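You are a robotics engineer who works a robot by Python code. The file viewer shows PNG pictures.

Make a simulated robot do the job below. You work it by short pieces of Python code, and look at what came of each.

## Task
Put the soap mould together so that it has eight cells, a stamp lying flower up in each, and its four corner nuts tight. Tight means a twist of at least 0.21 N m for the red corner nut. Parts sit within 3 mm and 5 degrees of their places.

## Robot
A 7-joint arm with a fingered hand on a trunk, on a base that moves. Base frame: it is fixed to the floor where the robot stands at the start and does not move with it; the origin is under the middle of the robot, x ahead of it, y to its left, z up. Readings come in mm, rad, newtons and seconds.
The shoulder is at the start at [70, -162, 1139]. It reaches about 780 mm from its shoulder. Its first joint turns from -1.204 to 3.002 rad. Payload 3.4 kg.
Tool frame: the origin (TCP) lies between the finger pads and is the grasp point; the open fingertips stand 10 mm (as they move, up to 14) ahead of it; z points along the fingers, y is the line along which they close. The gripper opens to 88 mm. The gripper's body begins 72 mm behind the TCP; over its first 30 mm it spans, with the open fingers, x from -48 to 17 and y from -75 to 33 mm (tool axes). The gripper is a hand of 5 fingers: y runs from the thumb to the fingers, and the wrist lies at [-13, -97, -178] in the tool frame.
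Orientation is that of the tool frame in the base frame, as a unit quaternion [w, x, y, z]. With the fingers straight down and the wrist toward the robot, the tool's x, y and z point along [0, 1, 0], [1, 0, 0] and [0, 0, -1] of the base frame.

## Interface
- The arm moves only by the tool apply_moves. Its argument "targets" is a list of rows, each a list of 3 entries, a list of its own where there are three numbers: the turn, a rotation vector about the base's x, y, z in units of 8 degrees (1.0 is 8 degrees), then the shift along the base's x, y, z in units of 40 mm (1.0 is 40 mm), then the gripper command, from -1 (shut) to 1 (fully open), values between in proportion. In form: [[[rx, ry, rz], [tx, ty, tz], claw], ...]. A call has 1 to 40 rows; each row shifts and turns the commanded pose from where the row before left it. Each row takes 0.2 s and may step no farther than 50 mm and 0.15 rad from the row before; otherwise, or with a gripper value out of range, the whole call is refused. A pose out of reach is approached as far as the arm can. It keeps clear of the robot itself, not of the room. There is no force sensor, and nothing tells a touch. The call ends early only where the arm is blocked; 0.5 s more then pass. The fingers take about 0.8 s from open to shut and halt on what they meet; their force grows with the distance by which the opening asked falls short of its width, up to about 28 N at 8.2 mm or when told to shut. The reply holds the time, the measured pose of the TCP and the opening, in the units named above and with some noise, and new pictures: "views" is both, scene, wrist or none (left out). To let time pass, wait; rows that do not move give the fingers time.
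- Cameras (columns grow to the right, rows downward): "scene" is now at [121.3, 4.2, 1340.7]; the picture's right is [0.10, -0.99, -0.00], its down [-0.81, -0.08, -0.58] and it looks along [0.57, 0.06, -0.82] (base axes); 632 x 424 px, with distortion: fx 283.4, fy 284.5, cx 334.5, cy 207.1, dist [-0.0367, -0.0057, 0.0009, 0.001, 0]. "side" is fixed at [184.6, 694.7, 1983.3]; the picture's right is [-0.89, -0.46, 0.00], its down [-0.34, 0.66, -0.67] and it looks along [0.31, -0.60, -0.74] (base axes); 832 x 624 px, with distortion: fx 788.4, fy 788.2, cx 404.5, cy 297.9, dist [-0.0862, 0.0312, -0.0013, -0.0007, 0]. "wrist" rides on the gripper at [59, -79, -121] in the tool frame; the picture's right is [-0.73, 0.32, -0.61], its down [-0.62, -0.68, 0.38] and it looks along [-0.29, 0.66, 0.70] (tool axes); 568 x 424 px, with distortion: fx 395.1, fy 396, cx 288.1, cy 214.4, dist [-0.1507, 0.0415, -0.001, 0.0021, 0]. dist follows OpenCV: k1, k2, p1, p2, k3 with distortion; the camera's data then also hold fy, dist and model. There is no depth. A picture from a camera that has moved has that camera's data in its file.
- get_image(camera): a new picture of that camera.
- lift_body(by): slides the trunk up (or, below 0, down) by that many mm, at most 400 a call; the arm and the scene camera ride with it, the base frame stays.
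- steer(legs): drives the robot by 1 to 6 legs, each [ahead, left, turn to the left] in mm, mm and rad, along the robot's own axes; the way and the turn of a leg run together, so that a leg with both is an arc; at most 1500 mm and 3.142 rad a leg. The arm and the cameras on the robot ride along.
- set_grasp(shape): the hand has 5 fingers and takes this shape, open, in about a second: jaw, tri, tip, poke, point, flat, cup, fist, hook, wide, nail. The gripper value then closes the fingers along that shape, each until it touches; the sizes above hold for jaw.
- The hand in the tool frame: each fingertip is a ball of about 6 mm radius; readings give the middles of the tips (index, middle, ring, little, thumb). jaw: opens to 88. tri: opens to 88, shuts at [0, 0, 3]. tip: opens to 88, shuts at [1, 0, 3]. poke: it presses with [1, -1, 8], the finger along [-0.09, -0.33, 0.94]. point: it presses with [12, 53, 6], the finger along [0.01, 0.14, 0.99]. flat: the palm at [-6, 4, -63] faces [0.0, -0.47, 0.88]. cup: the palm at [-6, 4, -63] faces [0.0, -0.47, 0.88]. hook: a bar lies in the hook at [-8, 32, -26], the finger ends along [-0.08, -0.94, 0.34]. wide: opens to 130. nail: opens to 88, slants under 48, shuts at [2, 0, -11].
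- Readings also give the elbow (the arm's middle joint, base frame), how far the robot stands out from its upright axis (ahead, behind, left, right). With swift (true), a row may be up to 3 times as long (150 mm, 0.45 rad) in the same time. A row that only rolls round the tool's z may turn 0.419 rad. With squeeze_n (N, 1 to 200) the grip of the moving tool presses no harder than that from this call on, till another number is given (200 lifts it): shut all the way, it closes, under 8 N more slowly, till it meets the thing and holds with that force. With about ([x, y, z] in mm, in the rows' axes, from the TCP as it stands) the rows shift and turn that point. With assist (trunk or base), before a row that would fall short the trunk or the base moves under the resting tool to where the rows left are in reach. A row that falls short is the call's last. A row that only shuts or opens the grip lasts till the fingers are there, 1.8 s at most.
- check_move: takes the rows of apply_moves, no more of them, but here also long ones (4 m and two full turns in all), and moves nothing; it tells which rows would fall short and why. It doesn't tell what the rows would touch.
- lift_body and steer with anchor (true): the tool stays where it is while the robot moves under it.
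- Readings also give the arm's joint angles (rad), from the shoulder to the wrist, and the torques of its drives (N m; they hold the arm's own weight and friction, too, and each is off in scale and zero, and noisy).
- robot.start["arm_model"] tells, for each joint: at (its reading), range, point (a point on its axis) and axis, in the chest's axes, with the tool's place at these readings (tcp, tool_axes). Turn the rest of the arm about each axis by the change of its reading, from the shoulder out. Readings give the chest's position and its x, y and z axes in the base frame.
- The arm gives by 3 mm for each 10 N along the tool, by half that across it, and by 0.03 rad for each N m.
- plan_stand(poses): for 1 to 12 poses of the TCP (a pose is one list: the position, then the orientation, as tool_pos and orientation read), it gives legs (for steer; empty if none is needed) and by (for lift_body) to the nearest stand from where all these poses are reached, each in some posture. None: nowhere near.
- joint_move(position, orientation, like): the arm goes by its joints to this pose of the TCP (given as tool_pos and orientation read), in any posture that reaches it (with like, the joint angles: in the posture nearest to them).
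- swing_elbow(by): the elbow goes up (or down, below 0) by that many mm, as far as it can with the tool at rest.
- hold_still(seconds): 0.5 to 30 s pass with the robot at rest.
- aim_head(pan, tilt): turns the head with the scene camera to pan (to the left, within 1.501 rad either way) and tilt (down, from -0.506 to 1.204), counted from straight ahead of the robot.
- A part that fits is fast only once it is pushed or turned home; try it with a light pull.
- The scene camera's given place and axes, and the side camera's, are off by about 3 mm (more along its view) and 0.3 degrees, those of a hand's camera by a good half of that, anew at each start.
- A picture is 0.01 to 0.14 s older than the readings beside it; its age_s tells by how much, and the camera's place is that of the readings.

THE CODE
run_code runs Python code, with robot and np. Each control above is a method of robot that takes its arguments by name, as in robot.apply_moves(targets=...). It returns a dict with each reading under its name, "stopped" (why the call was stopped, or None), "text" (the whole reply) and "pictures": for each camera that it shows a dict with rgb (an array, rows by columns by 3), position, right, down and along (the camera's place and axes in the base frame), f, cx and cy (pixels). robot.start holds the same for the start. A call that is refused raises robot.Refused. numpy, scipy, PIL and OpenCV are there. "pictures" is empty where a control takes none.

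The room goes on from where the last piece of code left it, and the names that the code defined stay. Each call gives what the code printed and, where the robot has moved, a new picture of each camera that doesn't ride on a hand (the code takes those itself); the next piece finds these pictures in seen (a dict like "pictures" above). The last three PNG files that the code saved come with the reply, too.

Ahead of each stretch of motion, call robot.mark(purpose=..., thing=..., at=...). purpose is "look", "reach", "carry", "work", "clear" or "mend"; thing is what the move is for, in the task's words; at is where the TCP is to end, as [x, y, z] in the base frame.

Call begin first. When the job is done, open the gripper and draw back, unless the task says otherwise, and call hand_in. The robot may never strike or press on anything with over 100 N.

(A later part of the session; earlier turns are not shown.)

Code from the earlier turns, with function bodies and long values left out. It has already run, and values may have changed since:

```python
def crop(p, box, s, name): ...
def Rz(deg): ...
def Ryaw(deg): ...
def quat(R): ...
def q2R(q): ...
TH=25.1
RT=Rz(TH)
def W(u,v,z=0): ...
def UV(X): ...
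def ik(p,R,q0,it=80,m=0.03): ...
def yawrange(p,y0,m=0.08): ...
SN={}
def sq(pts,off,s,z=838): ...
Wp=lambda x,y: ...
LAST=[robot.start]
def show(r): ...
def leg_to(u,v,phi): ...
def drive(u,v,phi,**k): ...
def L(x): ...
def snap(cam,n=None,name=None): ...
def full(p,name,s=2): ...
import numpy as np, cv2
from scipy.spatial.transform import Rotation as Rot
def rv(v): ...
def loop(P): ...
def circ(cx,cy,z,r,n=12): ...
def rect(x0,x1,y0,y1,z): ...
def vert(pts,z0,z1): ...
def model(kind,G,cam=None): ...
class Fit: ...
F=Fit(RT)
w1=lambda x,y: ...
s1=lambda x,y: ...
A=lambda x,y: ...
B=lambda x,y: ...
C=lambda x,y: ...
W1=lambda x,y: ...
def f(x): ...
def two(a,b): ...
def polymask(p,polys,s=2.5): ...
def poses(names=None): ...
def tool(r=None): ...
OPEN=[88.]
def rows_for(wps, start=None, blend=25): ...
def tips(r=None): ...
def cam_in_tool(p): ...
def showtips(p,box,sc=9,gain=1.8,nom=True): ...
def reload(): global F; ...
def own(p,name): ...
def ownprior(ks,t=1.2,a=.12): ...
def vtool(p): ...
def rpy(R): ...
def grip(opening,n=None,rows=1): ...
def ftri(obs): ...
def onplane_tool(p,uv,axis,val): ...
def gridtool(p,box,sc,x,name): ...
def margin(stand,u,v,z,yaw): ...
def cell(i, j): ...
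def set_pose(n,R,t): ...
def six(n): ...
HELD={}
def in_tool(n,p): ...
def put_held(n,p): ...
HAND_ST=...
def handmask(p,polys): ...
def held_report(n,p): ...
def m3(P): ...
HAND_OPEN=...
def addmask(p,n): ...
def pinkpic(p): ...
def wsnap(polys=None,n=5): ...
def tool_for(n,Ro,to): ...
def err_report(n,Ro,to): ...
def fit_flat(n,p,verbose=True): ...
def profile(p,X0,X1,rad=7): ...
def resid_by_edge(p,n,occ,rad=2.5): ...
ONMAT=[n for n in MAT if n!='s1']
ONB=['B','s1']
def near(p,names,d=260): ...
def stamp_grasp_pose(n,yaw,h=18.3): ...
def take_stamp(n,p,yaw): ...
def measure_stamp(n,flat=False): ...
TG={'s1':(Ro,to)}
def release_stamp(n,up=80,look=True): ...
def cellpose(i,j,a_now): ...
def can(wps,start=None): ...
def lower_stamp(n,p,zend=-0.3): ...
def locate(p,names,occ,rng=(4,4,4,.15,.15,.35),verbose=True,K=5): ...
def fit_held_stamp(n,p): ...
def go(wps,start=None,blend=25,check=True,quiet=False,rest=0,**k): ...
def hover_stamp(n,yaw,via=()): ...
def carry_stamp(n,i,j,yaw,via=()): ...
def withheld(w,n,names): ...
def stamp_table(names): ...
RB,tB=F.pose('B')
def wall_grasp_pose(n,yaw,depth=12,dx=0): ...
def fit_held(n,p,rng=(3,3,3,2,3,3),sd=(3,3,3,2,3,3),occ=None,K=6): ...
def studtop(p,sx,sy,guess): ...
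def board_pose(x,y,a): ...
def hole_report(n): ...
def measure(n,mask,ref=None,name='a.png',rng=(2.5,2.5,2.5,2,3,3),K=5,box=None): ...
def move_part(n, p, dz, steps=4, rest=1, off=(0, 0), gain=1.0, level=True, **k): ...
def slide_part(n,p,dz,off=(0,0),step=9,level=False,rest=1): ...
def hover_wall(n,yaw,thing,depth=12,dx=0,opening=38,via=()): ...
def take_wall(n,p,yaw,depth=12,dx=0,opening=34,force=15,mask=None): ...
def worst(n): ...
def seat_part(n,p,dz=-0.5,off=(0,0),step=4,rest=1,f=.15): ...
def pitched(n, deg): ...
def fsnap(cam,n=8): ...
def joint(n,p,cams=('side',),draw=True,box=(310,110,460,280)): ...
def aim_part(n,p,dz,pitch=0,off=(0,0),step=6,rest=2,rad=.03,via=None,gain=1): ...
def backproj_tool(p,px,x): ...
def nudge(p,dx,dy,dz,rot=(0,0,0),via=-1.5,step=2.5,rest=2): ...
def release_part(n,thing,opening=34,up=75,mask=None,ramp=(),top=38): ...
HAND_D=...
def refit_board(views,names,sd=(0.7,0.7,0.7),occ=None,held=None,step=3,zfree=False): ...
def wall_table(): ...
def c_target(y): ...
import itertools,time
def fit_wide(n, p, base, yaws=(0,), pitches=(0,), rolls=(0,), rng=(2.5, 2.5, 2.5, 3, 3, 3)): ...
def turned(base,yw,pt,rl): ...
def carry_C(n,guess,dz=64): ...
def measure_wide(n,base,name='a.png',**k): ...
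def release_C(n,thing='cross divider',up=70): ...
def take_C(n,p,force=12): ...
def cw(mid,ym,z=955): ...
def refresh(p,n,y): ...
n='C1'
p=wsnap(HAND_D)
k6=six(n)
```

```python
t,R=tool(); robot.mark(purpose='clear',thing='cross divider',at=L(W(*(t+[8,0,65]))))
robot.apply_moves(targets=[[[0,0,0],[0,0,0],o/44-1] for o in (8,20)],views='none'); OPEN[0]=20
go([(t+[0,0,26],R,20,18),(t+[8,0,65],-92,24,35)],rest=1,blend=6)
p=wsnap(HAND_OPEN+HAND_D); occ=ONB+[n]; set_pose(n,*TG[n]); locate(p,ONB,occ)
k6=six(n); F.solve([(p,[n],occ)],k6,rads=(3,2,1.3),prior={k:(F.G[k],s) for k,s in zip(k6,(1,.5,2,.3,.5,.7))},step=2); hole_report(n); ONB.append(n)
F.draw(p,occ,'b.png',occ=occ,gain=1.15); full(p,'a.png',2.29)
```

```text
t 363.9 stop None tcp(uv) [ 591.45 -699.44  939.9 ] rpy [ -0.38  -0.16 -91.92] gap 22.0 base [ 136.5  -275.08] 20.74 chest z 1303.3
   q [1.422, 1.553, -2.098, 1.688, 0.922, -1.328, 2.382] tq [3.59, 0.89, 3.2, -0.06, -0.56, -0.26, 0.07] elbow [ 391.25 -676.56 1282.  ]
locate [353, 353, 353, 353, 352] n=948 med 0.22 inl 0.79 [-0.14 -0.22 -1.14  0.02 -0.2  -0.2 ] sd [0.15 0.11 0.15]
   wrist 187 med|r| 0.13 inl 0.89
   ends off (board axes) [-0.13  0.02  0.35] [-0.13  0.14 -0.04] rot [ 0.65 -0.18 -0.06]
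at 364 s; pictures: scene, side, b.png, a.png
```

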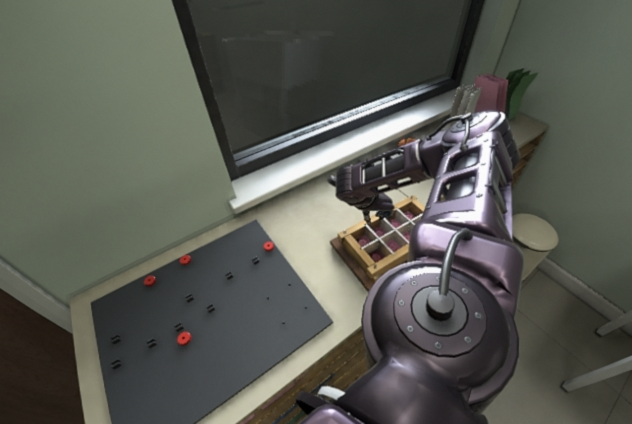

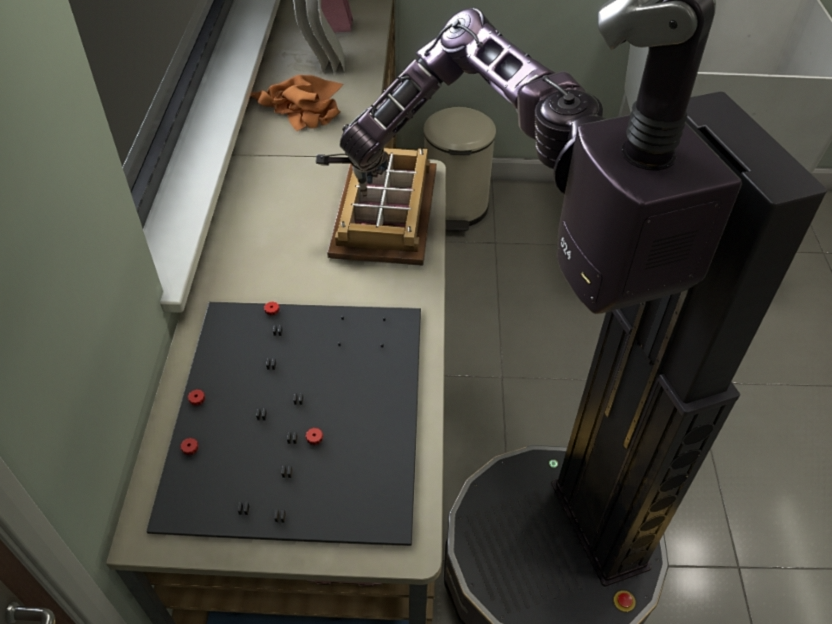

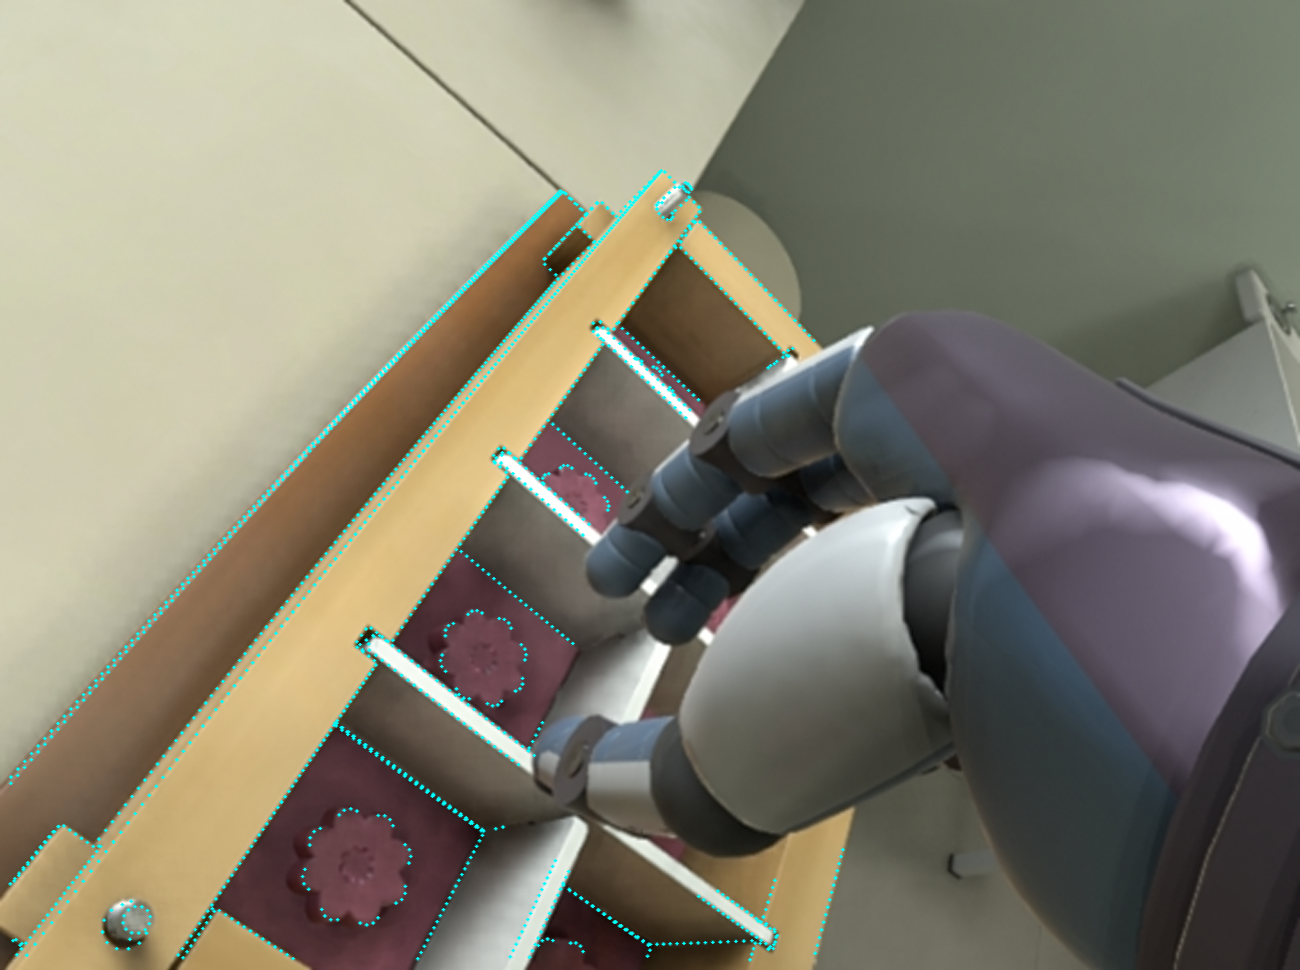

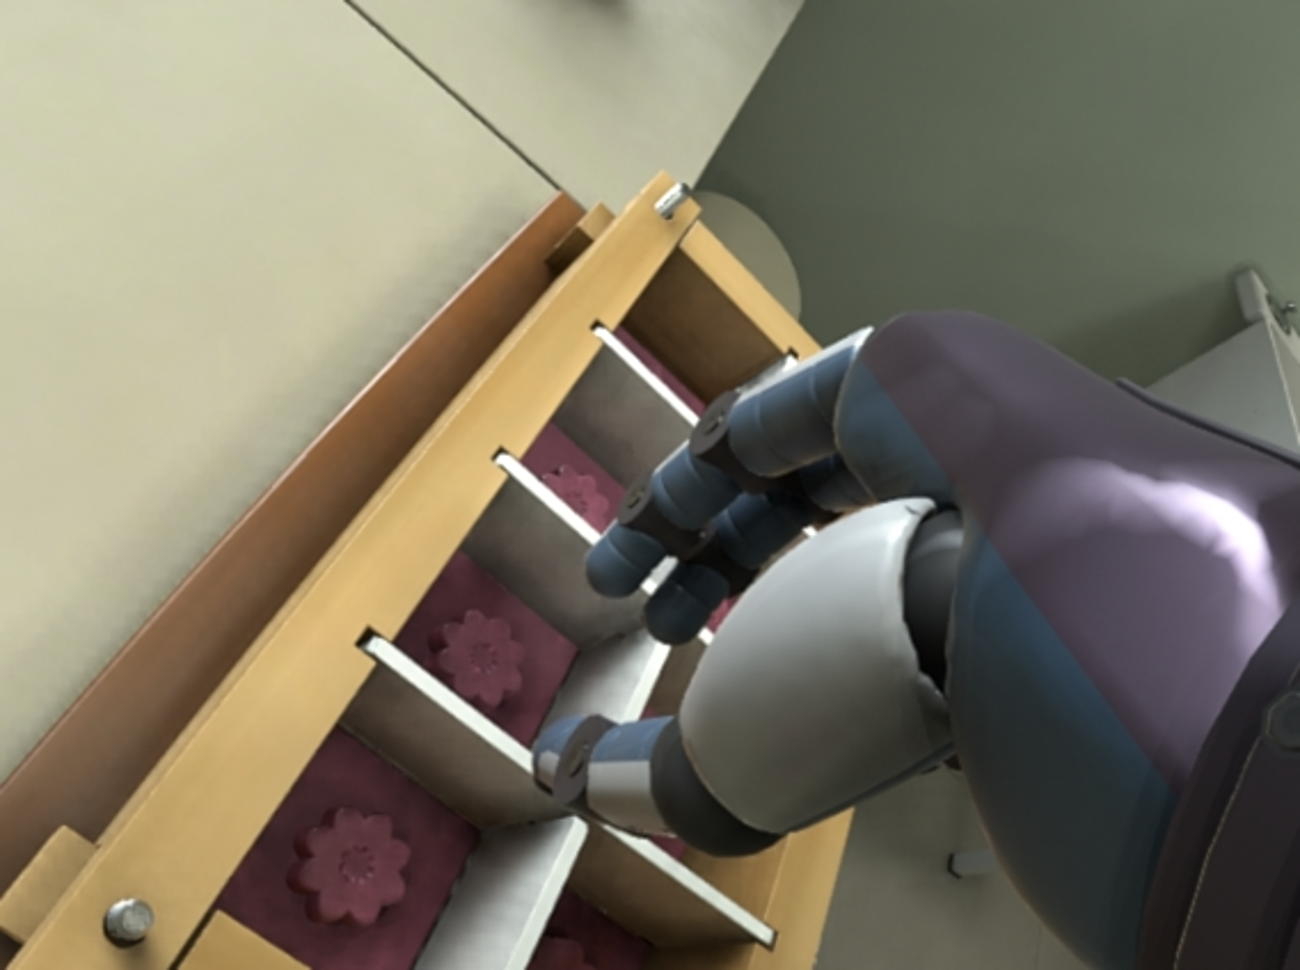

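```python
import re
print(LAST[0]['trunk travel left (down, up)'])
STUD={k:board_pose(x,y,0)[1] for k,(x,y) in dict(FL=(68,128),NL=(-68,128),FR=(68,-128),NR=(-68,-128)).items()}; print(STUD)
def base_now():
    b=LAST[0]['robot x, y, heading']; return UV([b[0],b[1],0])[:2],np.degrees(b[2])-TH
def longrow(p0,R0,p1,R1):
    return [(RT@Rot.from_matrix(R1@R0.T).as_rotvec()/np.radians(8)).tolist(),(RT@(p1-p0)/40).tolist(),0.]
def first_fail(rows):
    c=robot.check_move(targets=rows)['text']
    if 'every row is in reach' in c: return None,''
    m=re.search(r'fall short: row (\d+)',c); return int(m.group(1)),c[c.find('('):][:60]
def yaw_range(pos,y0,step=15,nmax=16):
    t0,R0=tool(); b,phi=base_now(); sh=b+(Rz(phi)@[70,-160,0])[:2]
    hub=np.r_[sh+(Rz(phi-30)@[450,0,0])[:2],950]; pre=[longrow(t0,R0,hub,Ryaw(phi-30)),longrow(hub,Ryaw(phi-30),pos,Ryaw(y0))]; out=[]
    for s in(-1,1):
        k,why=first_fail(pre+[[[0,0,s*step/8],[0,0,0],0.]]*nmax)
        out.append(y0+s*step*nmax if k is None else (np.nan if k<=2 else y0+s*step*(k-3)))
    return out
T0=time.time(); b,phi=base_now(); sh=b+(Rz(phi)@[70,-160,0])[:2]
print(first_fail([[[0,0,0],[0,0,0],0.],[[0,0,0],[30,0,0],0.]]))
for d in(250,320,380,440,500):
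    print(d,[(be,np.round(np.array(yaw_range(np.r_[sh+(Rz(phi+be)@[d,0,0])[:2],897],phi+be+40))-phi-be).tolist()) for be in(-80,-50,-20,10)])
print(time.time()-T0)
```

```text
[-790.0, 150.0]
{'FL': array([ 632.34, -634.24,  839.22]), 'NL': array([ 496.73, -623.98,  839.22]), 'FR': array([ 613.04, -889.51,  839.22]), 'NR': array([ 477.43, -879.25,  839.22])}
(2, '(row 2: the arm is stretched; short by 1043.0 mm and 0.0 rad')
250 [(-80, [-5.0, 190.0]), (-50, [-5.0, 280.0]), (-20, [-20.0, 280.0]), (10, [-35.0, 280.0])]
320 [(-80, [-50.0, 175.0]), (-50, [-65.0, 280.0]), (-20, [-50.0, 265.0]), (10, [-50.0, 265.0])]
380 [(-80, [-95.0, 145.0]), (-50, [-95.0, 280.0]), (-20, [-95.0, 280.0]), (10, [-95.0, 280.0])]
440 [(-80, [-140.0, 130.0]), (-50, [-125.0, 130.0]), (-20, [-125.0, 130.0]), (10, [-125.0, 130.0])]
500 [(-80, [-95.0, 85.0]), (-50, [-95.0, 85.0]), (-20, [-95.0, 85.0]), (10, [-95.0, 85.0])]
53.01772928237915
at 364 s; pictures: scene, side
```

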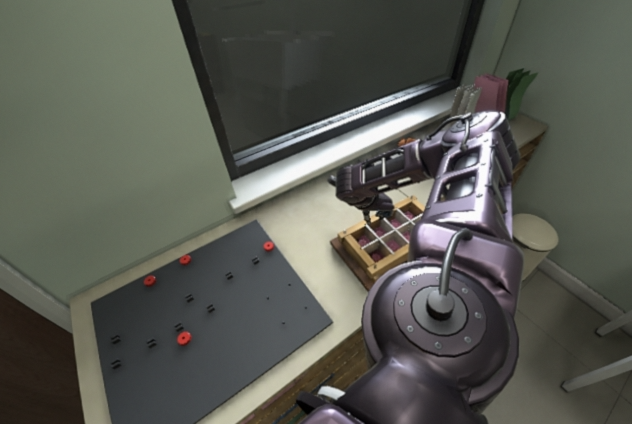

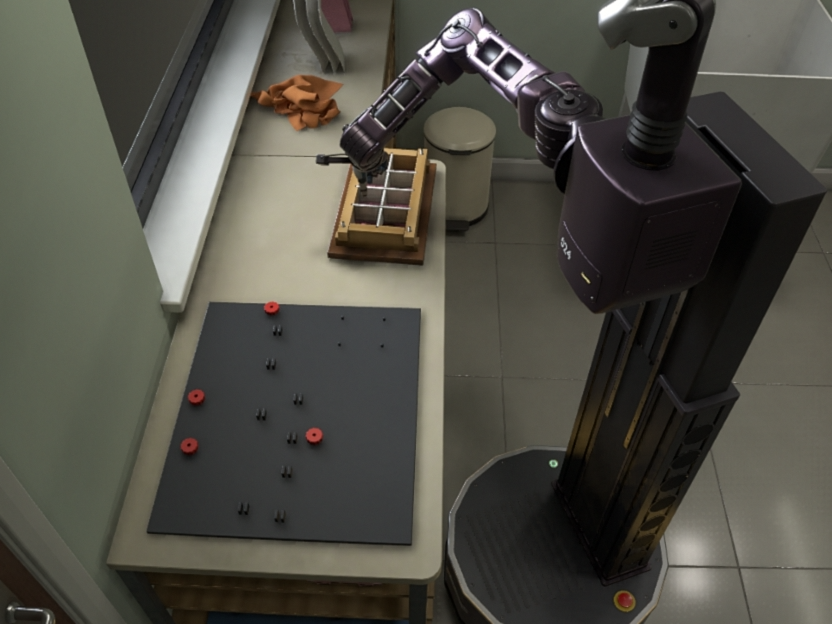

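```python
NUT={k:F.pose(k)[1] for k in('n1','n2','n3','n4')}
for dz in(164,140,120,100,80,60):
    print(dz,{k:[margin((b[0],b[1],phi,dz),v[0],v[1],838.5,y) for y in(0,20)] for k,v in NUT.items()})
for dz in(164,130,100,70):
    print(dz,{k:yaw_range(np.r_[STUD[k][:2],905+164-dz],10,nmax=19) for k in('FL','NL')})
```

```text
164 {'n1': [0, 0], 'n2': [0, 0], 'n3': [0.25, 0.25], 'n4': [0.25, 0.25]}
140 {'n1': [0, 0], 'n2': [0, 0], 'n3': [0.25, 0.25], 'n4': [0.25, 0.25]}
120 {'n1': [0, 0], 'n2': [0, 0], 'n3': [0.25, 0.25], 'n4': [0.25, 0.25]}
100 {'n1': [0, 0], 'n2': [0.15, 0], 'n3': [0.25, 0.25], 'n4': [0.25, 0.25]}
80 {'n1': [0, 0], 'n2': [0.25, 0.25], 'n3': [0.25, 0.25], 'n4': [0.25, 0.25]}
60 {'n1': [0, 0], 'n2': [0.25, 0.25], 'n3': [0.25, 0.25], 'n4': [0.25, 0.25]}
164 {'FL': [-155, 100], 'NL': [-110, 295]}
130 {'FL': [-155, 100], 'NL': [-110, 160]}
100 {'FL': [-110, 100], 'NL': [-110, 295]}
70 {'FL': [-65, 100], 'NL': [-110, 295]}
at 364 s; pictures: scene, side
```

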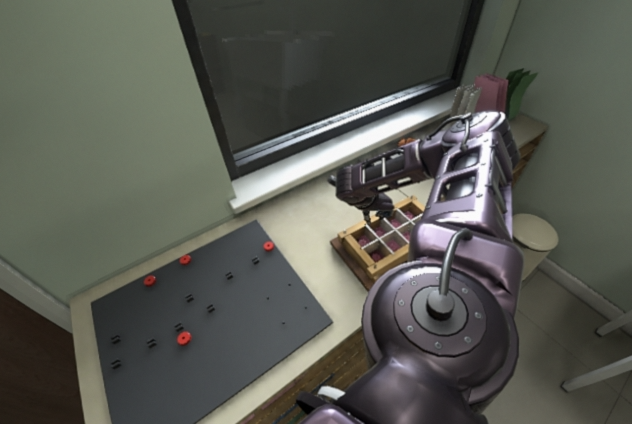

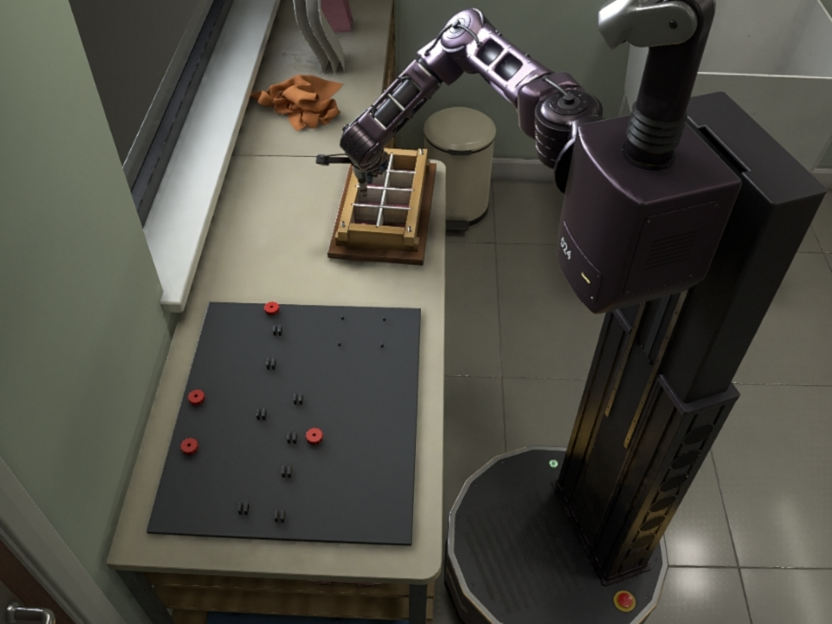

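```python
print(HAND_ST); print({k:v for k,v in HELD.items() if k[0]=='s'}['s5'][1])
for k in SN:
    if SN[k]['cam']=='wrist' and abs(SN[k]['state']['time']-317.9)<.2: pk=SN[k]; print(k)
crop(pk,(0,230,120,340),9,'a.png')
for k in SN:
    if SN[k]['cam']=='wrist' and abs(SN[k]['state']['time']-199.4)<.2: pk2=SN[k]; print(k)
crop(pk2,(100,120,180,210),11,'b.png')
```

```text
[[(572, 580), (610, 490), (690, 410), (865, 322), (950, 305), (1300, 440), (1300, 970), (1060, 970), (960, 790), (770, 865), (690, 860), (650, 835), (555, 805), (528, 755), (555, 708), (675, 712), (690, 660), (650, 635), (640, 595), (600, 600)]]
[-0.65  0.02 18.15]
w128
w71
at 364 s; pictures: a.png, b.png
```

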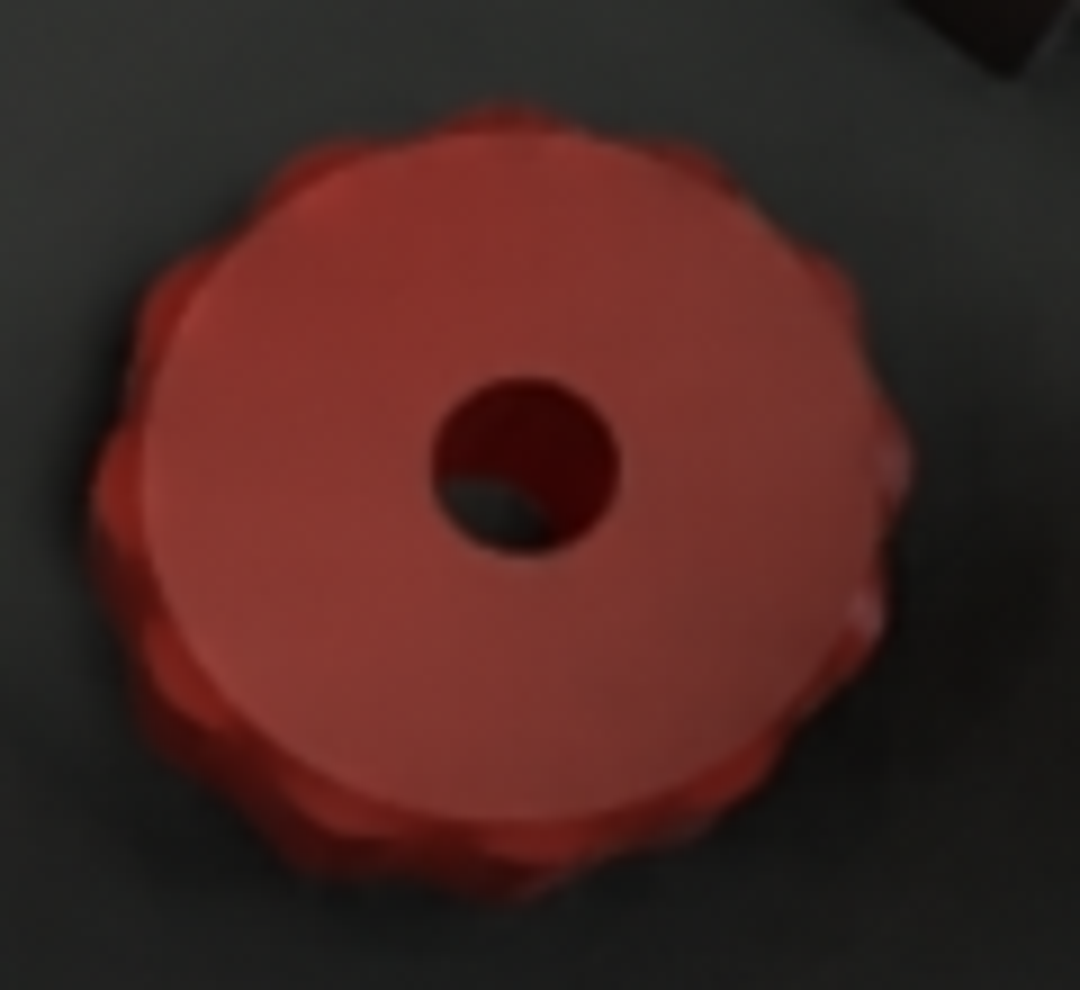

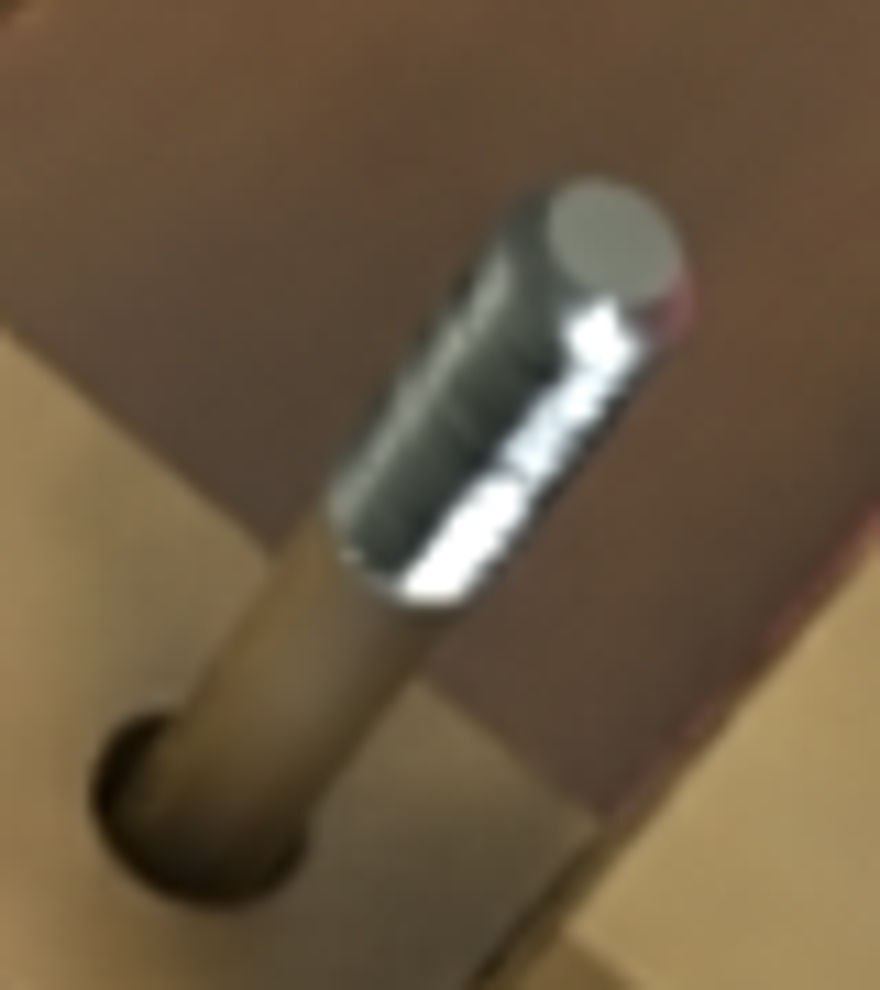

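```python
def nut_grasp_pose(n,yaw,h=11.5):
    R=Ryaw(yaw); return F.pose(n)[1]-R@np.array([0,-1.0,0])+[0,0,h],R
def hover_nut(n,yaw,via=(),up=40):
    t,R=nut_grasp_pose(n,yaw); robot.mark(purpose='reach',thing='corner nut',at=L(W(*t)))
    go(list(via)+[(t+[0,0,85],R,42),(t+[0,0,up],R,42,25)],blend=40,rest=2)
    p=wsnap(HAND_OPEN); nm=near(p,ONMAT,450); locate(p,nm,nm,K=3,rng=(4,4,2,.1,.1,.2)); a0=F.pose(n)[1]
    F.solve([(p,[n],nm)],[n+'.u',n+'.v'],rads=(2,1.5),verbose=False,step=2); print(n,'refit',F.pose(n)[1]-a0,'tool off',vtool(p)[0]-t)
    F.draw(p,nm,'c.png',occ=nm,gain=1.3,sc=1.8); return p
n='n3'
p=hover_nut(n,30,via=[(np.r_[650,-520,950],-45,30)])
```

```text
t 369.1 stop None tcp(uv) [ 644.97 -166.74  878.6 ] rpy [ 0.01  0.36 29.73] gap 40.2 base [ 136.5  -275.08] 20.74 chest z 1303.4
   q [1.325, 0.524, -2.128, 1.644, 0.412, -0.819, 1.686] tq [11.98, 0.51, 3.43, 1.01, -0.51, 0.02, 0.06] elbow [ 553.45 -429.31 1223.4 ]
locate [60, 60, 60] n=218 med 0.09 inl 0.96 [ 0.29  0.11  0.75 -0.03  0.06  0.  ] sd [0.19 0.27 0.34]
n3 refit [-0.02 -0.06  0.  ] tool off [ 0.66 -2.6  40.12]
at 369 s; pictures: scene, side, c.png
```

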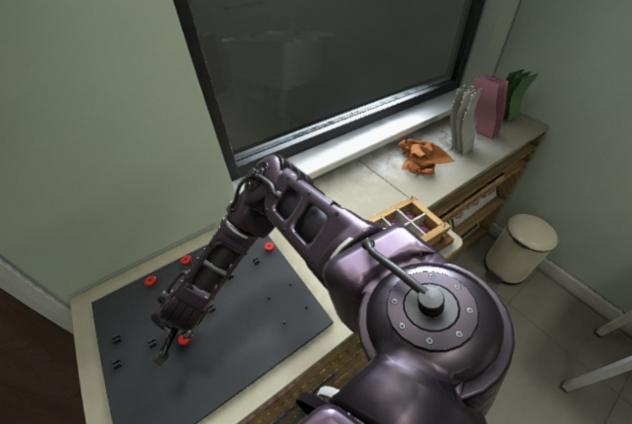

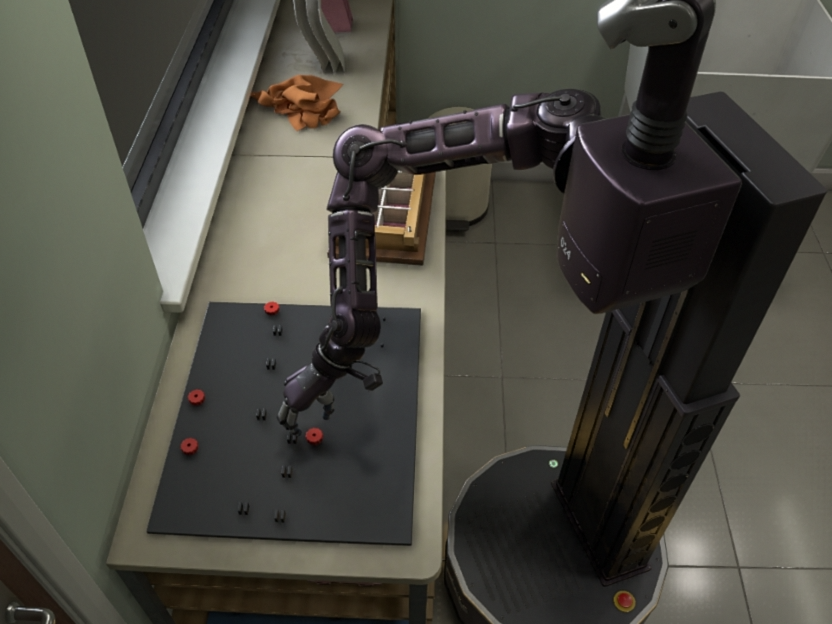

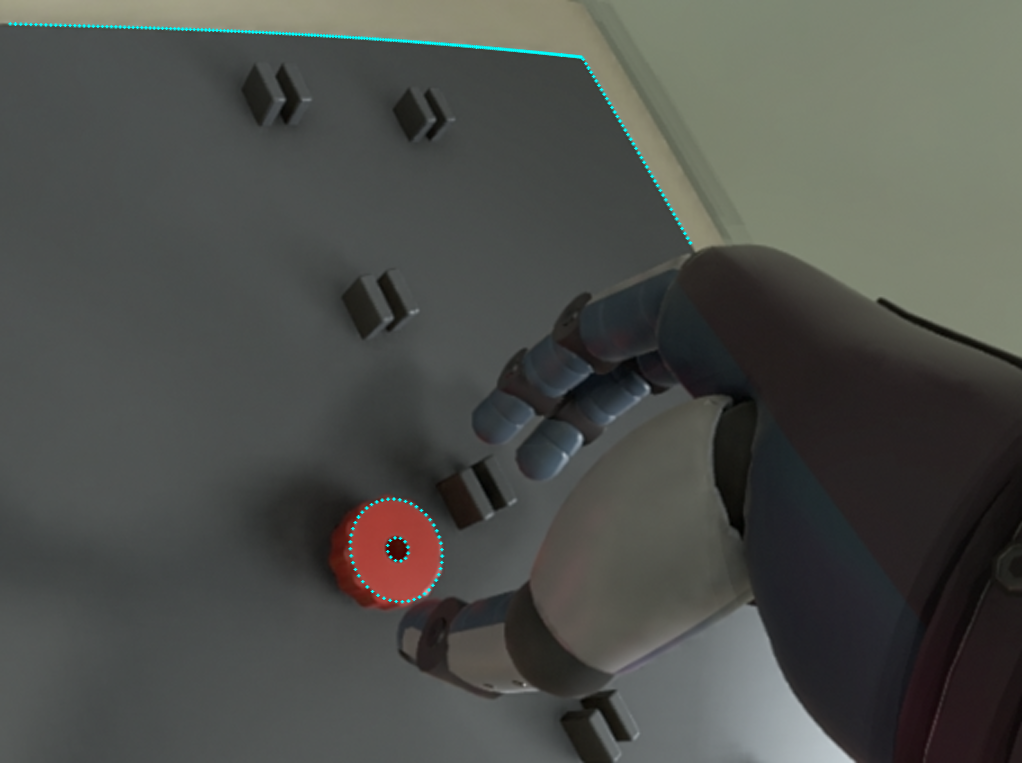

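```python
print(F.onz(p,np.array([[437,490],[460,530],[492,517]])/1.8,827.5))
def take_nut(n,p,yaw,force=6):
    t,R=nut_grasp_pose(n,yaw)
    go([(t+[0,0,24],R,42,20,.12),(t,R,42,10)],start=vtool(p),blend=4,rest=1)
    q=wsnap(HAND_OPEN); k=q['ks']; F.solve([(q,near(q,ONMAT,450))],k,rads=(6,4,2,1.3),prior=ownprior(k,1.5,.08),verbose=False,step=2); h0=in_tool(n,q); print('   before closing: nut in tool',h0[1])
    r=grip(0,force); ONMAT.remove(n); HELD[n]=h0
    R_,t_=F.pose(n); F.on[n]='zb'; set_pose(n,R_,t_)
    p=wsnap(HAND_ST); full(p,'a.png',2.29); return p
p=take_nut(n,p,70)
```

```text
[[ 674.35 -155.46  827.5 ]
 [ 675.03 -169.31  827.5 ]
 [ 688.27 -170.98  827.5 ]]
t 371.4 stop None tcp(uv) [ 643.61 -162.57  839.6 ] rpy [ 0.   0.  70.4] gap 40.2 base [ 136.5  -275.08] 20.74 chest z 1303.4
   q [1.353, 0.443, -2.358, 1.337, 0.396, -0.077, 1.243] tq [11.86, -0.12, 3.14, -0.55, -0.13, 0.08, 0.01] elbow [ 560.01 -405.88 1223.7 ]
   before closing: nut in tool [-1.35 -0.29 13.42]
t 373.0 stop None tcp(uv) [ 643.57 -162.66  839.5 ] rpy [ 0.    0.   70.29] gap 21.3 base [ 136.5  -275.08] 20.74 chest z 1303.4
   q [1.353, 0.443, -2.358, 1.337, 0.396, -0.077, 1.243] tq [12.09, 0.34, 2.85, -0.48, -0.04, 0.17, 0.02] elbow [ 558.77 -406.63 1221.8 ]
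   tips [[6.8, 17.7, 3.5], [-7.6, 16.0, 3.4]] [-0.1, -17.3, 2.1]
at 373 s; pictures: scene, side, a.png
```

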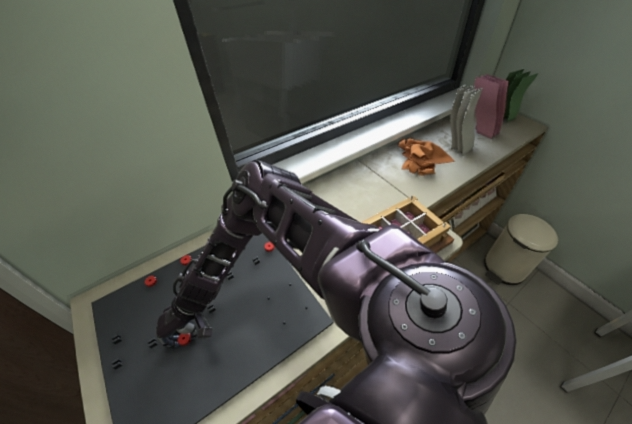

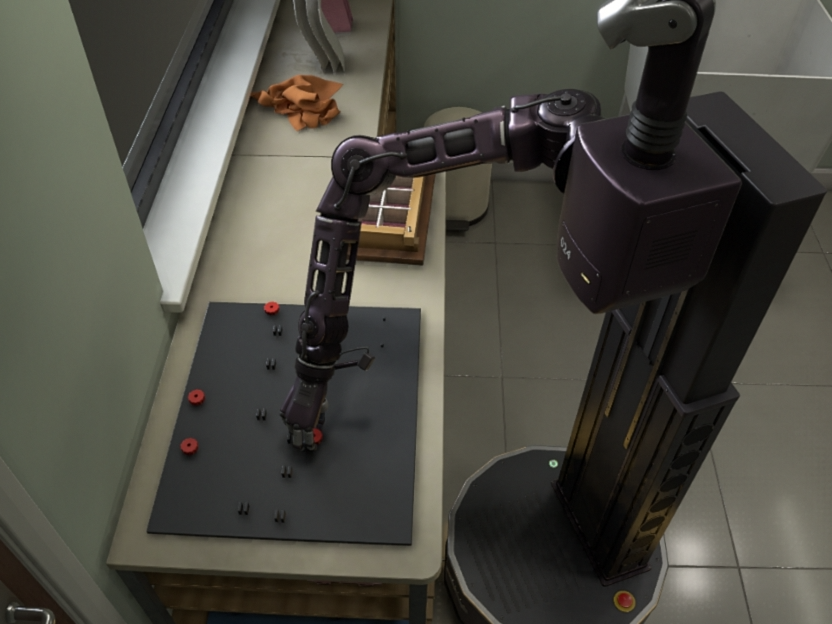

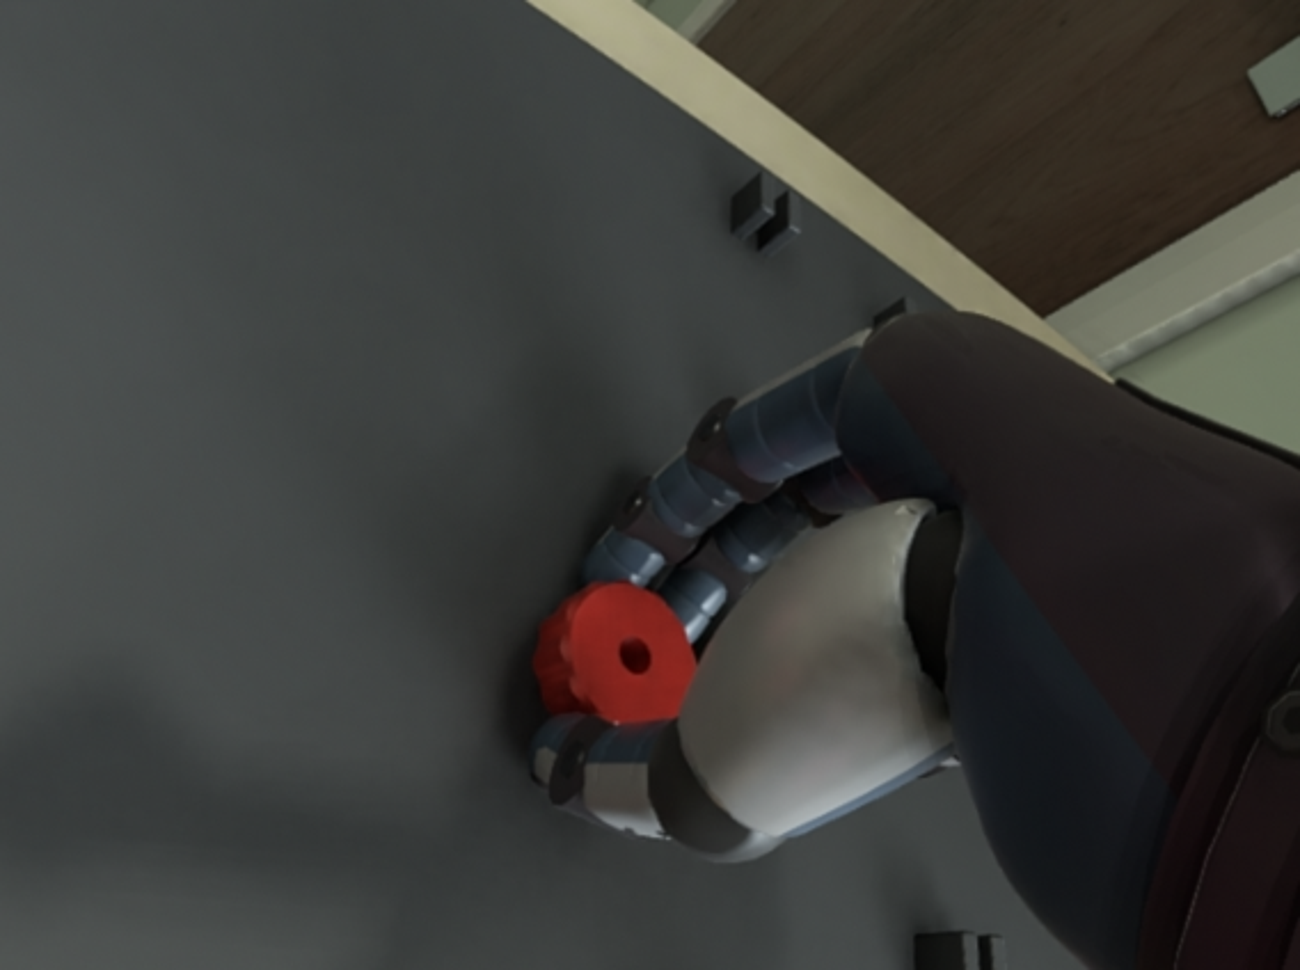

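```python
HAND_N=[[(580,585),(600,530),(690,410),(865,322),(950,305),(1300,440),(1300,970),(1060,970),(960,790),(770,868),(690,865),(650,845),(555,808),(524,760),(548,708),(672,714),(692,660),(690,625),(660,585),(620,572)]]
def fit_nut(n,p,zsd=.7,verbose=True,z0=None):
    put_held(n,p); k6=six(n); h0=HELD[n][1].copy(); z0=h0[2] if z0 is None else z0
    ks=[k for k in k6 if not k.endswith('.a')]; Rh0=HELD[n][0]
    pr={k:(F.G[k],s) for k,s in zip(ks,(3,3,zsd,2,2))}; pr[n+'.z']=(F.G[n+'.z']+h0[2]-z0,zsd)
    out=F.multi(p,[n],[n],ks,(3,3,.5,1,1),pr,K=5,step=2); r=F.st[0][2]; HELD[n]=in_tool(n,p); ax=HELD[n][0][:,2]
    if verbose: print('nut',[round(o[0]) for o in out],'n=%d med %.2f'%(len(r),np.median(np.abs(r))),'bottom in tool',HELD[n][1],'axis tilt',np.degrees(ax[:2]),'sd',np.array([F.sd[k] for k in ks]))
handmask(p,HAND_N); fit_nut(n,p,zsd=3,z0=12.7); fit_nut(n,p,z0=12.7)
F.draw(p,[n],'a.png',occ=[n],gain=1.3,box=(200,220,340,350));
q=fsnap('side'); F.draw(q,[n],'b.png',occ=[n],box=(280,400,350,470));
t0,R0=tool(); S=STUD['NL'].copy(); S[2]=F.G['zb']+59.8
for yy in(150,200,270):
    tS=S+[0,0,12.7+10]
    w=[(t0+[0,0,25],R0,None,15),(np.r_[t0[:2]+[-10,-20],900],R0,None,35),(np.r_[540,-430,940],(70+yy)/2,None,40),(tS+[0,10,18],yy,None,35),(tS,yy,None,12)]
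    print(yy,can(w)[:150],len(rows_for(w)[0]))
```

```text
nut [32, 32, 32, 32, 17] n=46 med 0.17 bottom in tool [-1.69  0.71 12.29] axis tilt [1.05 0.89] sd [0.8  0.62 0.99 0.86 0.89]
nut [32, 32, 32, 32, 31] n=45 med 0.17 bottom in tool [-2.07  0.99 12.7 ] axis tilt [1.75 1.25] sd [0.52 0.4  0.59 0.78 0.82]
150 every row is in reach 19
200 would fall short: row 20 (row 20: joint 3, 6 at its end (1 is at the shoulder); short by 20.0 mm and 0.122 rad; another posture of the arm reaches the 23
270 would fall short: row 24, 25, 26, 27, 28, 29 (row 24: joint 3, 6 at its end (1 is at the shoulder); short by 4.0 mm and 0.017 rad; another posture of  32
at 373 s; pictures: scene, side, a.png, b.png
```

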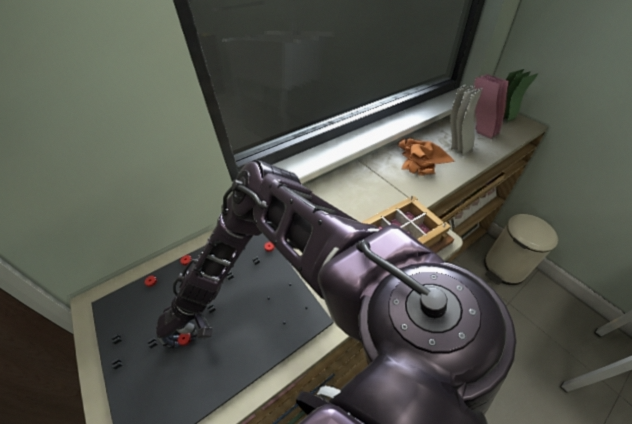

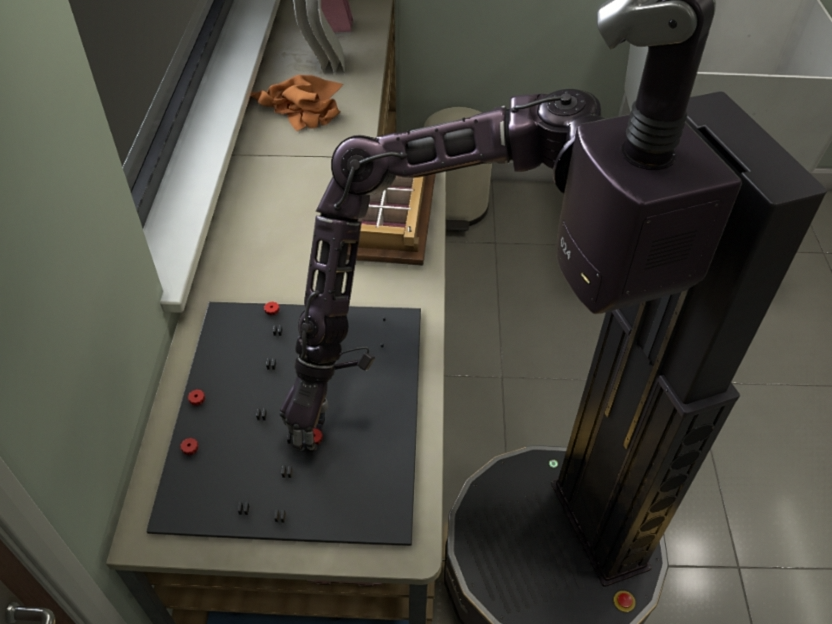

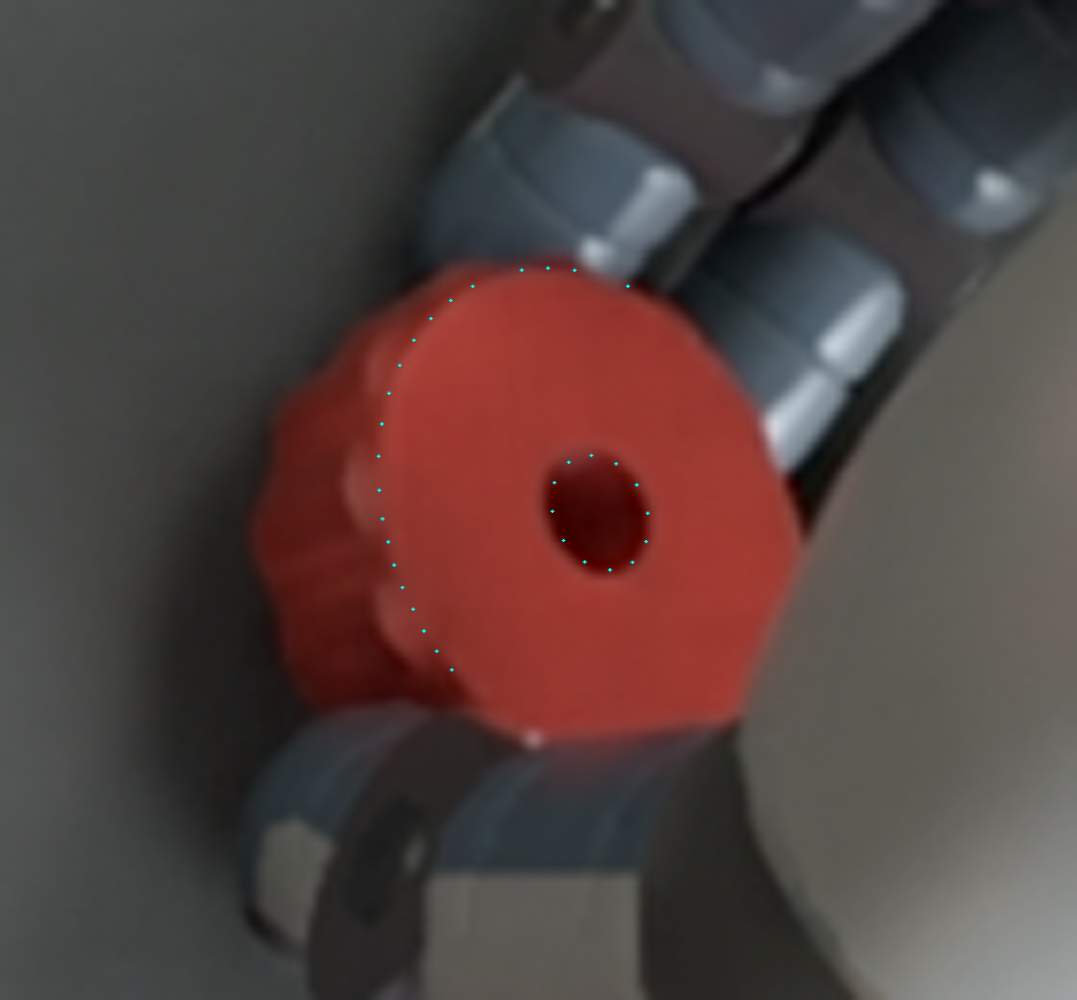

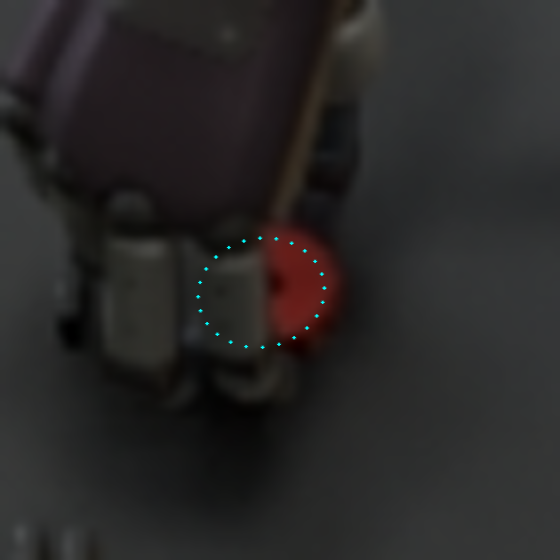

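```python
def stud_top(c):
    x,y=dict(FL=(68,128),NL=(-68,128),FR=(68,-128),NR=(-68,-128))[c]
    return board_pose(x*F.G['sa']/68,y*F.G['sb']/128,0)[1]+[0,0,F.G['hst']]
def nut_tool(n,c,yaw,dz):
    R=Ryaw(yaw); return stud_top(c)+[0,0,dz]-R@HELD[n][1],R
def nut_report(n,c):
    R,t=F.pose(n); d=(t-stud_top(c))@RB; print('   nut bottom off stud tip (board axes)',d,'tilt',np.degrees(R[:,2]@RB)[:2]); return d
def measure_nut(n,c,zsd=.7,z0=None,name='a.png',mask=None):
    p=wsnap(mask or HAND_N); fit_nut(n,p,zsd=zsd,z0=z0); occ=ONB+[n]; locate(p,ONB,occ); put_held(n,p); nut_report(n,c)
    F.draw(p,occ,name,occ=occ,gain=1.15); return p
c='NL'; tS,RS=nut_tool(n,c,150,9)
robot.mark(purpose='carry',thing='corner nut',at=L(W(*nut_tool(n,c,150,0)[0])))
w=[(t0+[0,0,25],R0,None,15),(np.r_[t0[:2]+[-10,-20],900],R0,None,35),(np.r_[540,-430,940],110,None,40),(tS+[0,10,18],150,None,35),(tS,150,None,12)]
go(w,blend=25,rest=2); print(LAST[0]['fingertips'])
p=measure_nut(n,c,z0=12.7)
q=fsnap('side'); F.solve([(q,ONB,ONB+[n])],q['ks'],rads=(2,1.3),prior=ownprior(q['ks'],1.5,.02),verbose=False,step=2); F.draw(q,ONB+[n],'b.png',occ=ONB+[n],box=(360,180,450,270));
```

```text
t 378.0 stop None tcp(uv) [ 497.4  -625.57  919.4 ] rpy [ -0.08   0.08 149.96] gap 20.8 base [ 136.5  -275.08] 20.74 chest z 1301.0
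   q [1.66, 1.527, -2.457, 1.449, -1.005, 1.309, 0.52] tq [4.09, -0.65, 2.47, -0.34, 0.33, 0.33, 0.04] elbow [ 398.13 -676.02 1280.3 ]
[[8.8, 16.2, 3.3], [-7.5, 16.9, 3.2], [-21.5, -3.7, -53.9], [-31.5, -5.4, -58.3], [0.4, -18.6, 3.0]]
nut [35, 35, 35, 35, 35] n=50 med 0.16 bottom in tool [-2.76  0.38 12.77] axis tilt [0.84 0.97] sd [0.32 0.56 0.59 0.73 0.77]
locate [176, 176, 175, 175, 76] n=466 med 0.15 inl 0.82 [-0.31 -1.94 -1.43  0.02 -0.18  0.  ] sd [0.19 0.18 0.16]
   nut bottom off stud tip (board axes) [1.83 0.06 7.64] tilt [-1.36 -0.36]
at 378 s; pictures: scene, side, a.png, b.png
```

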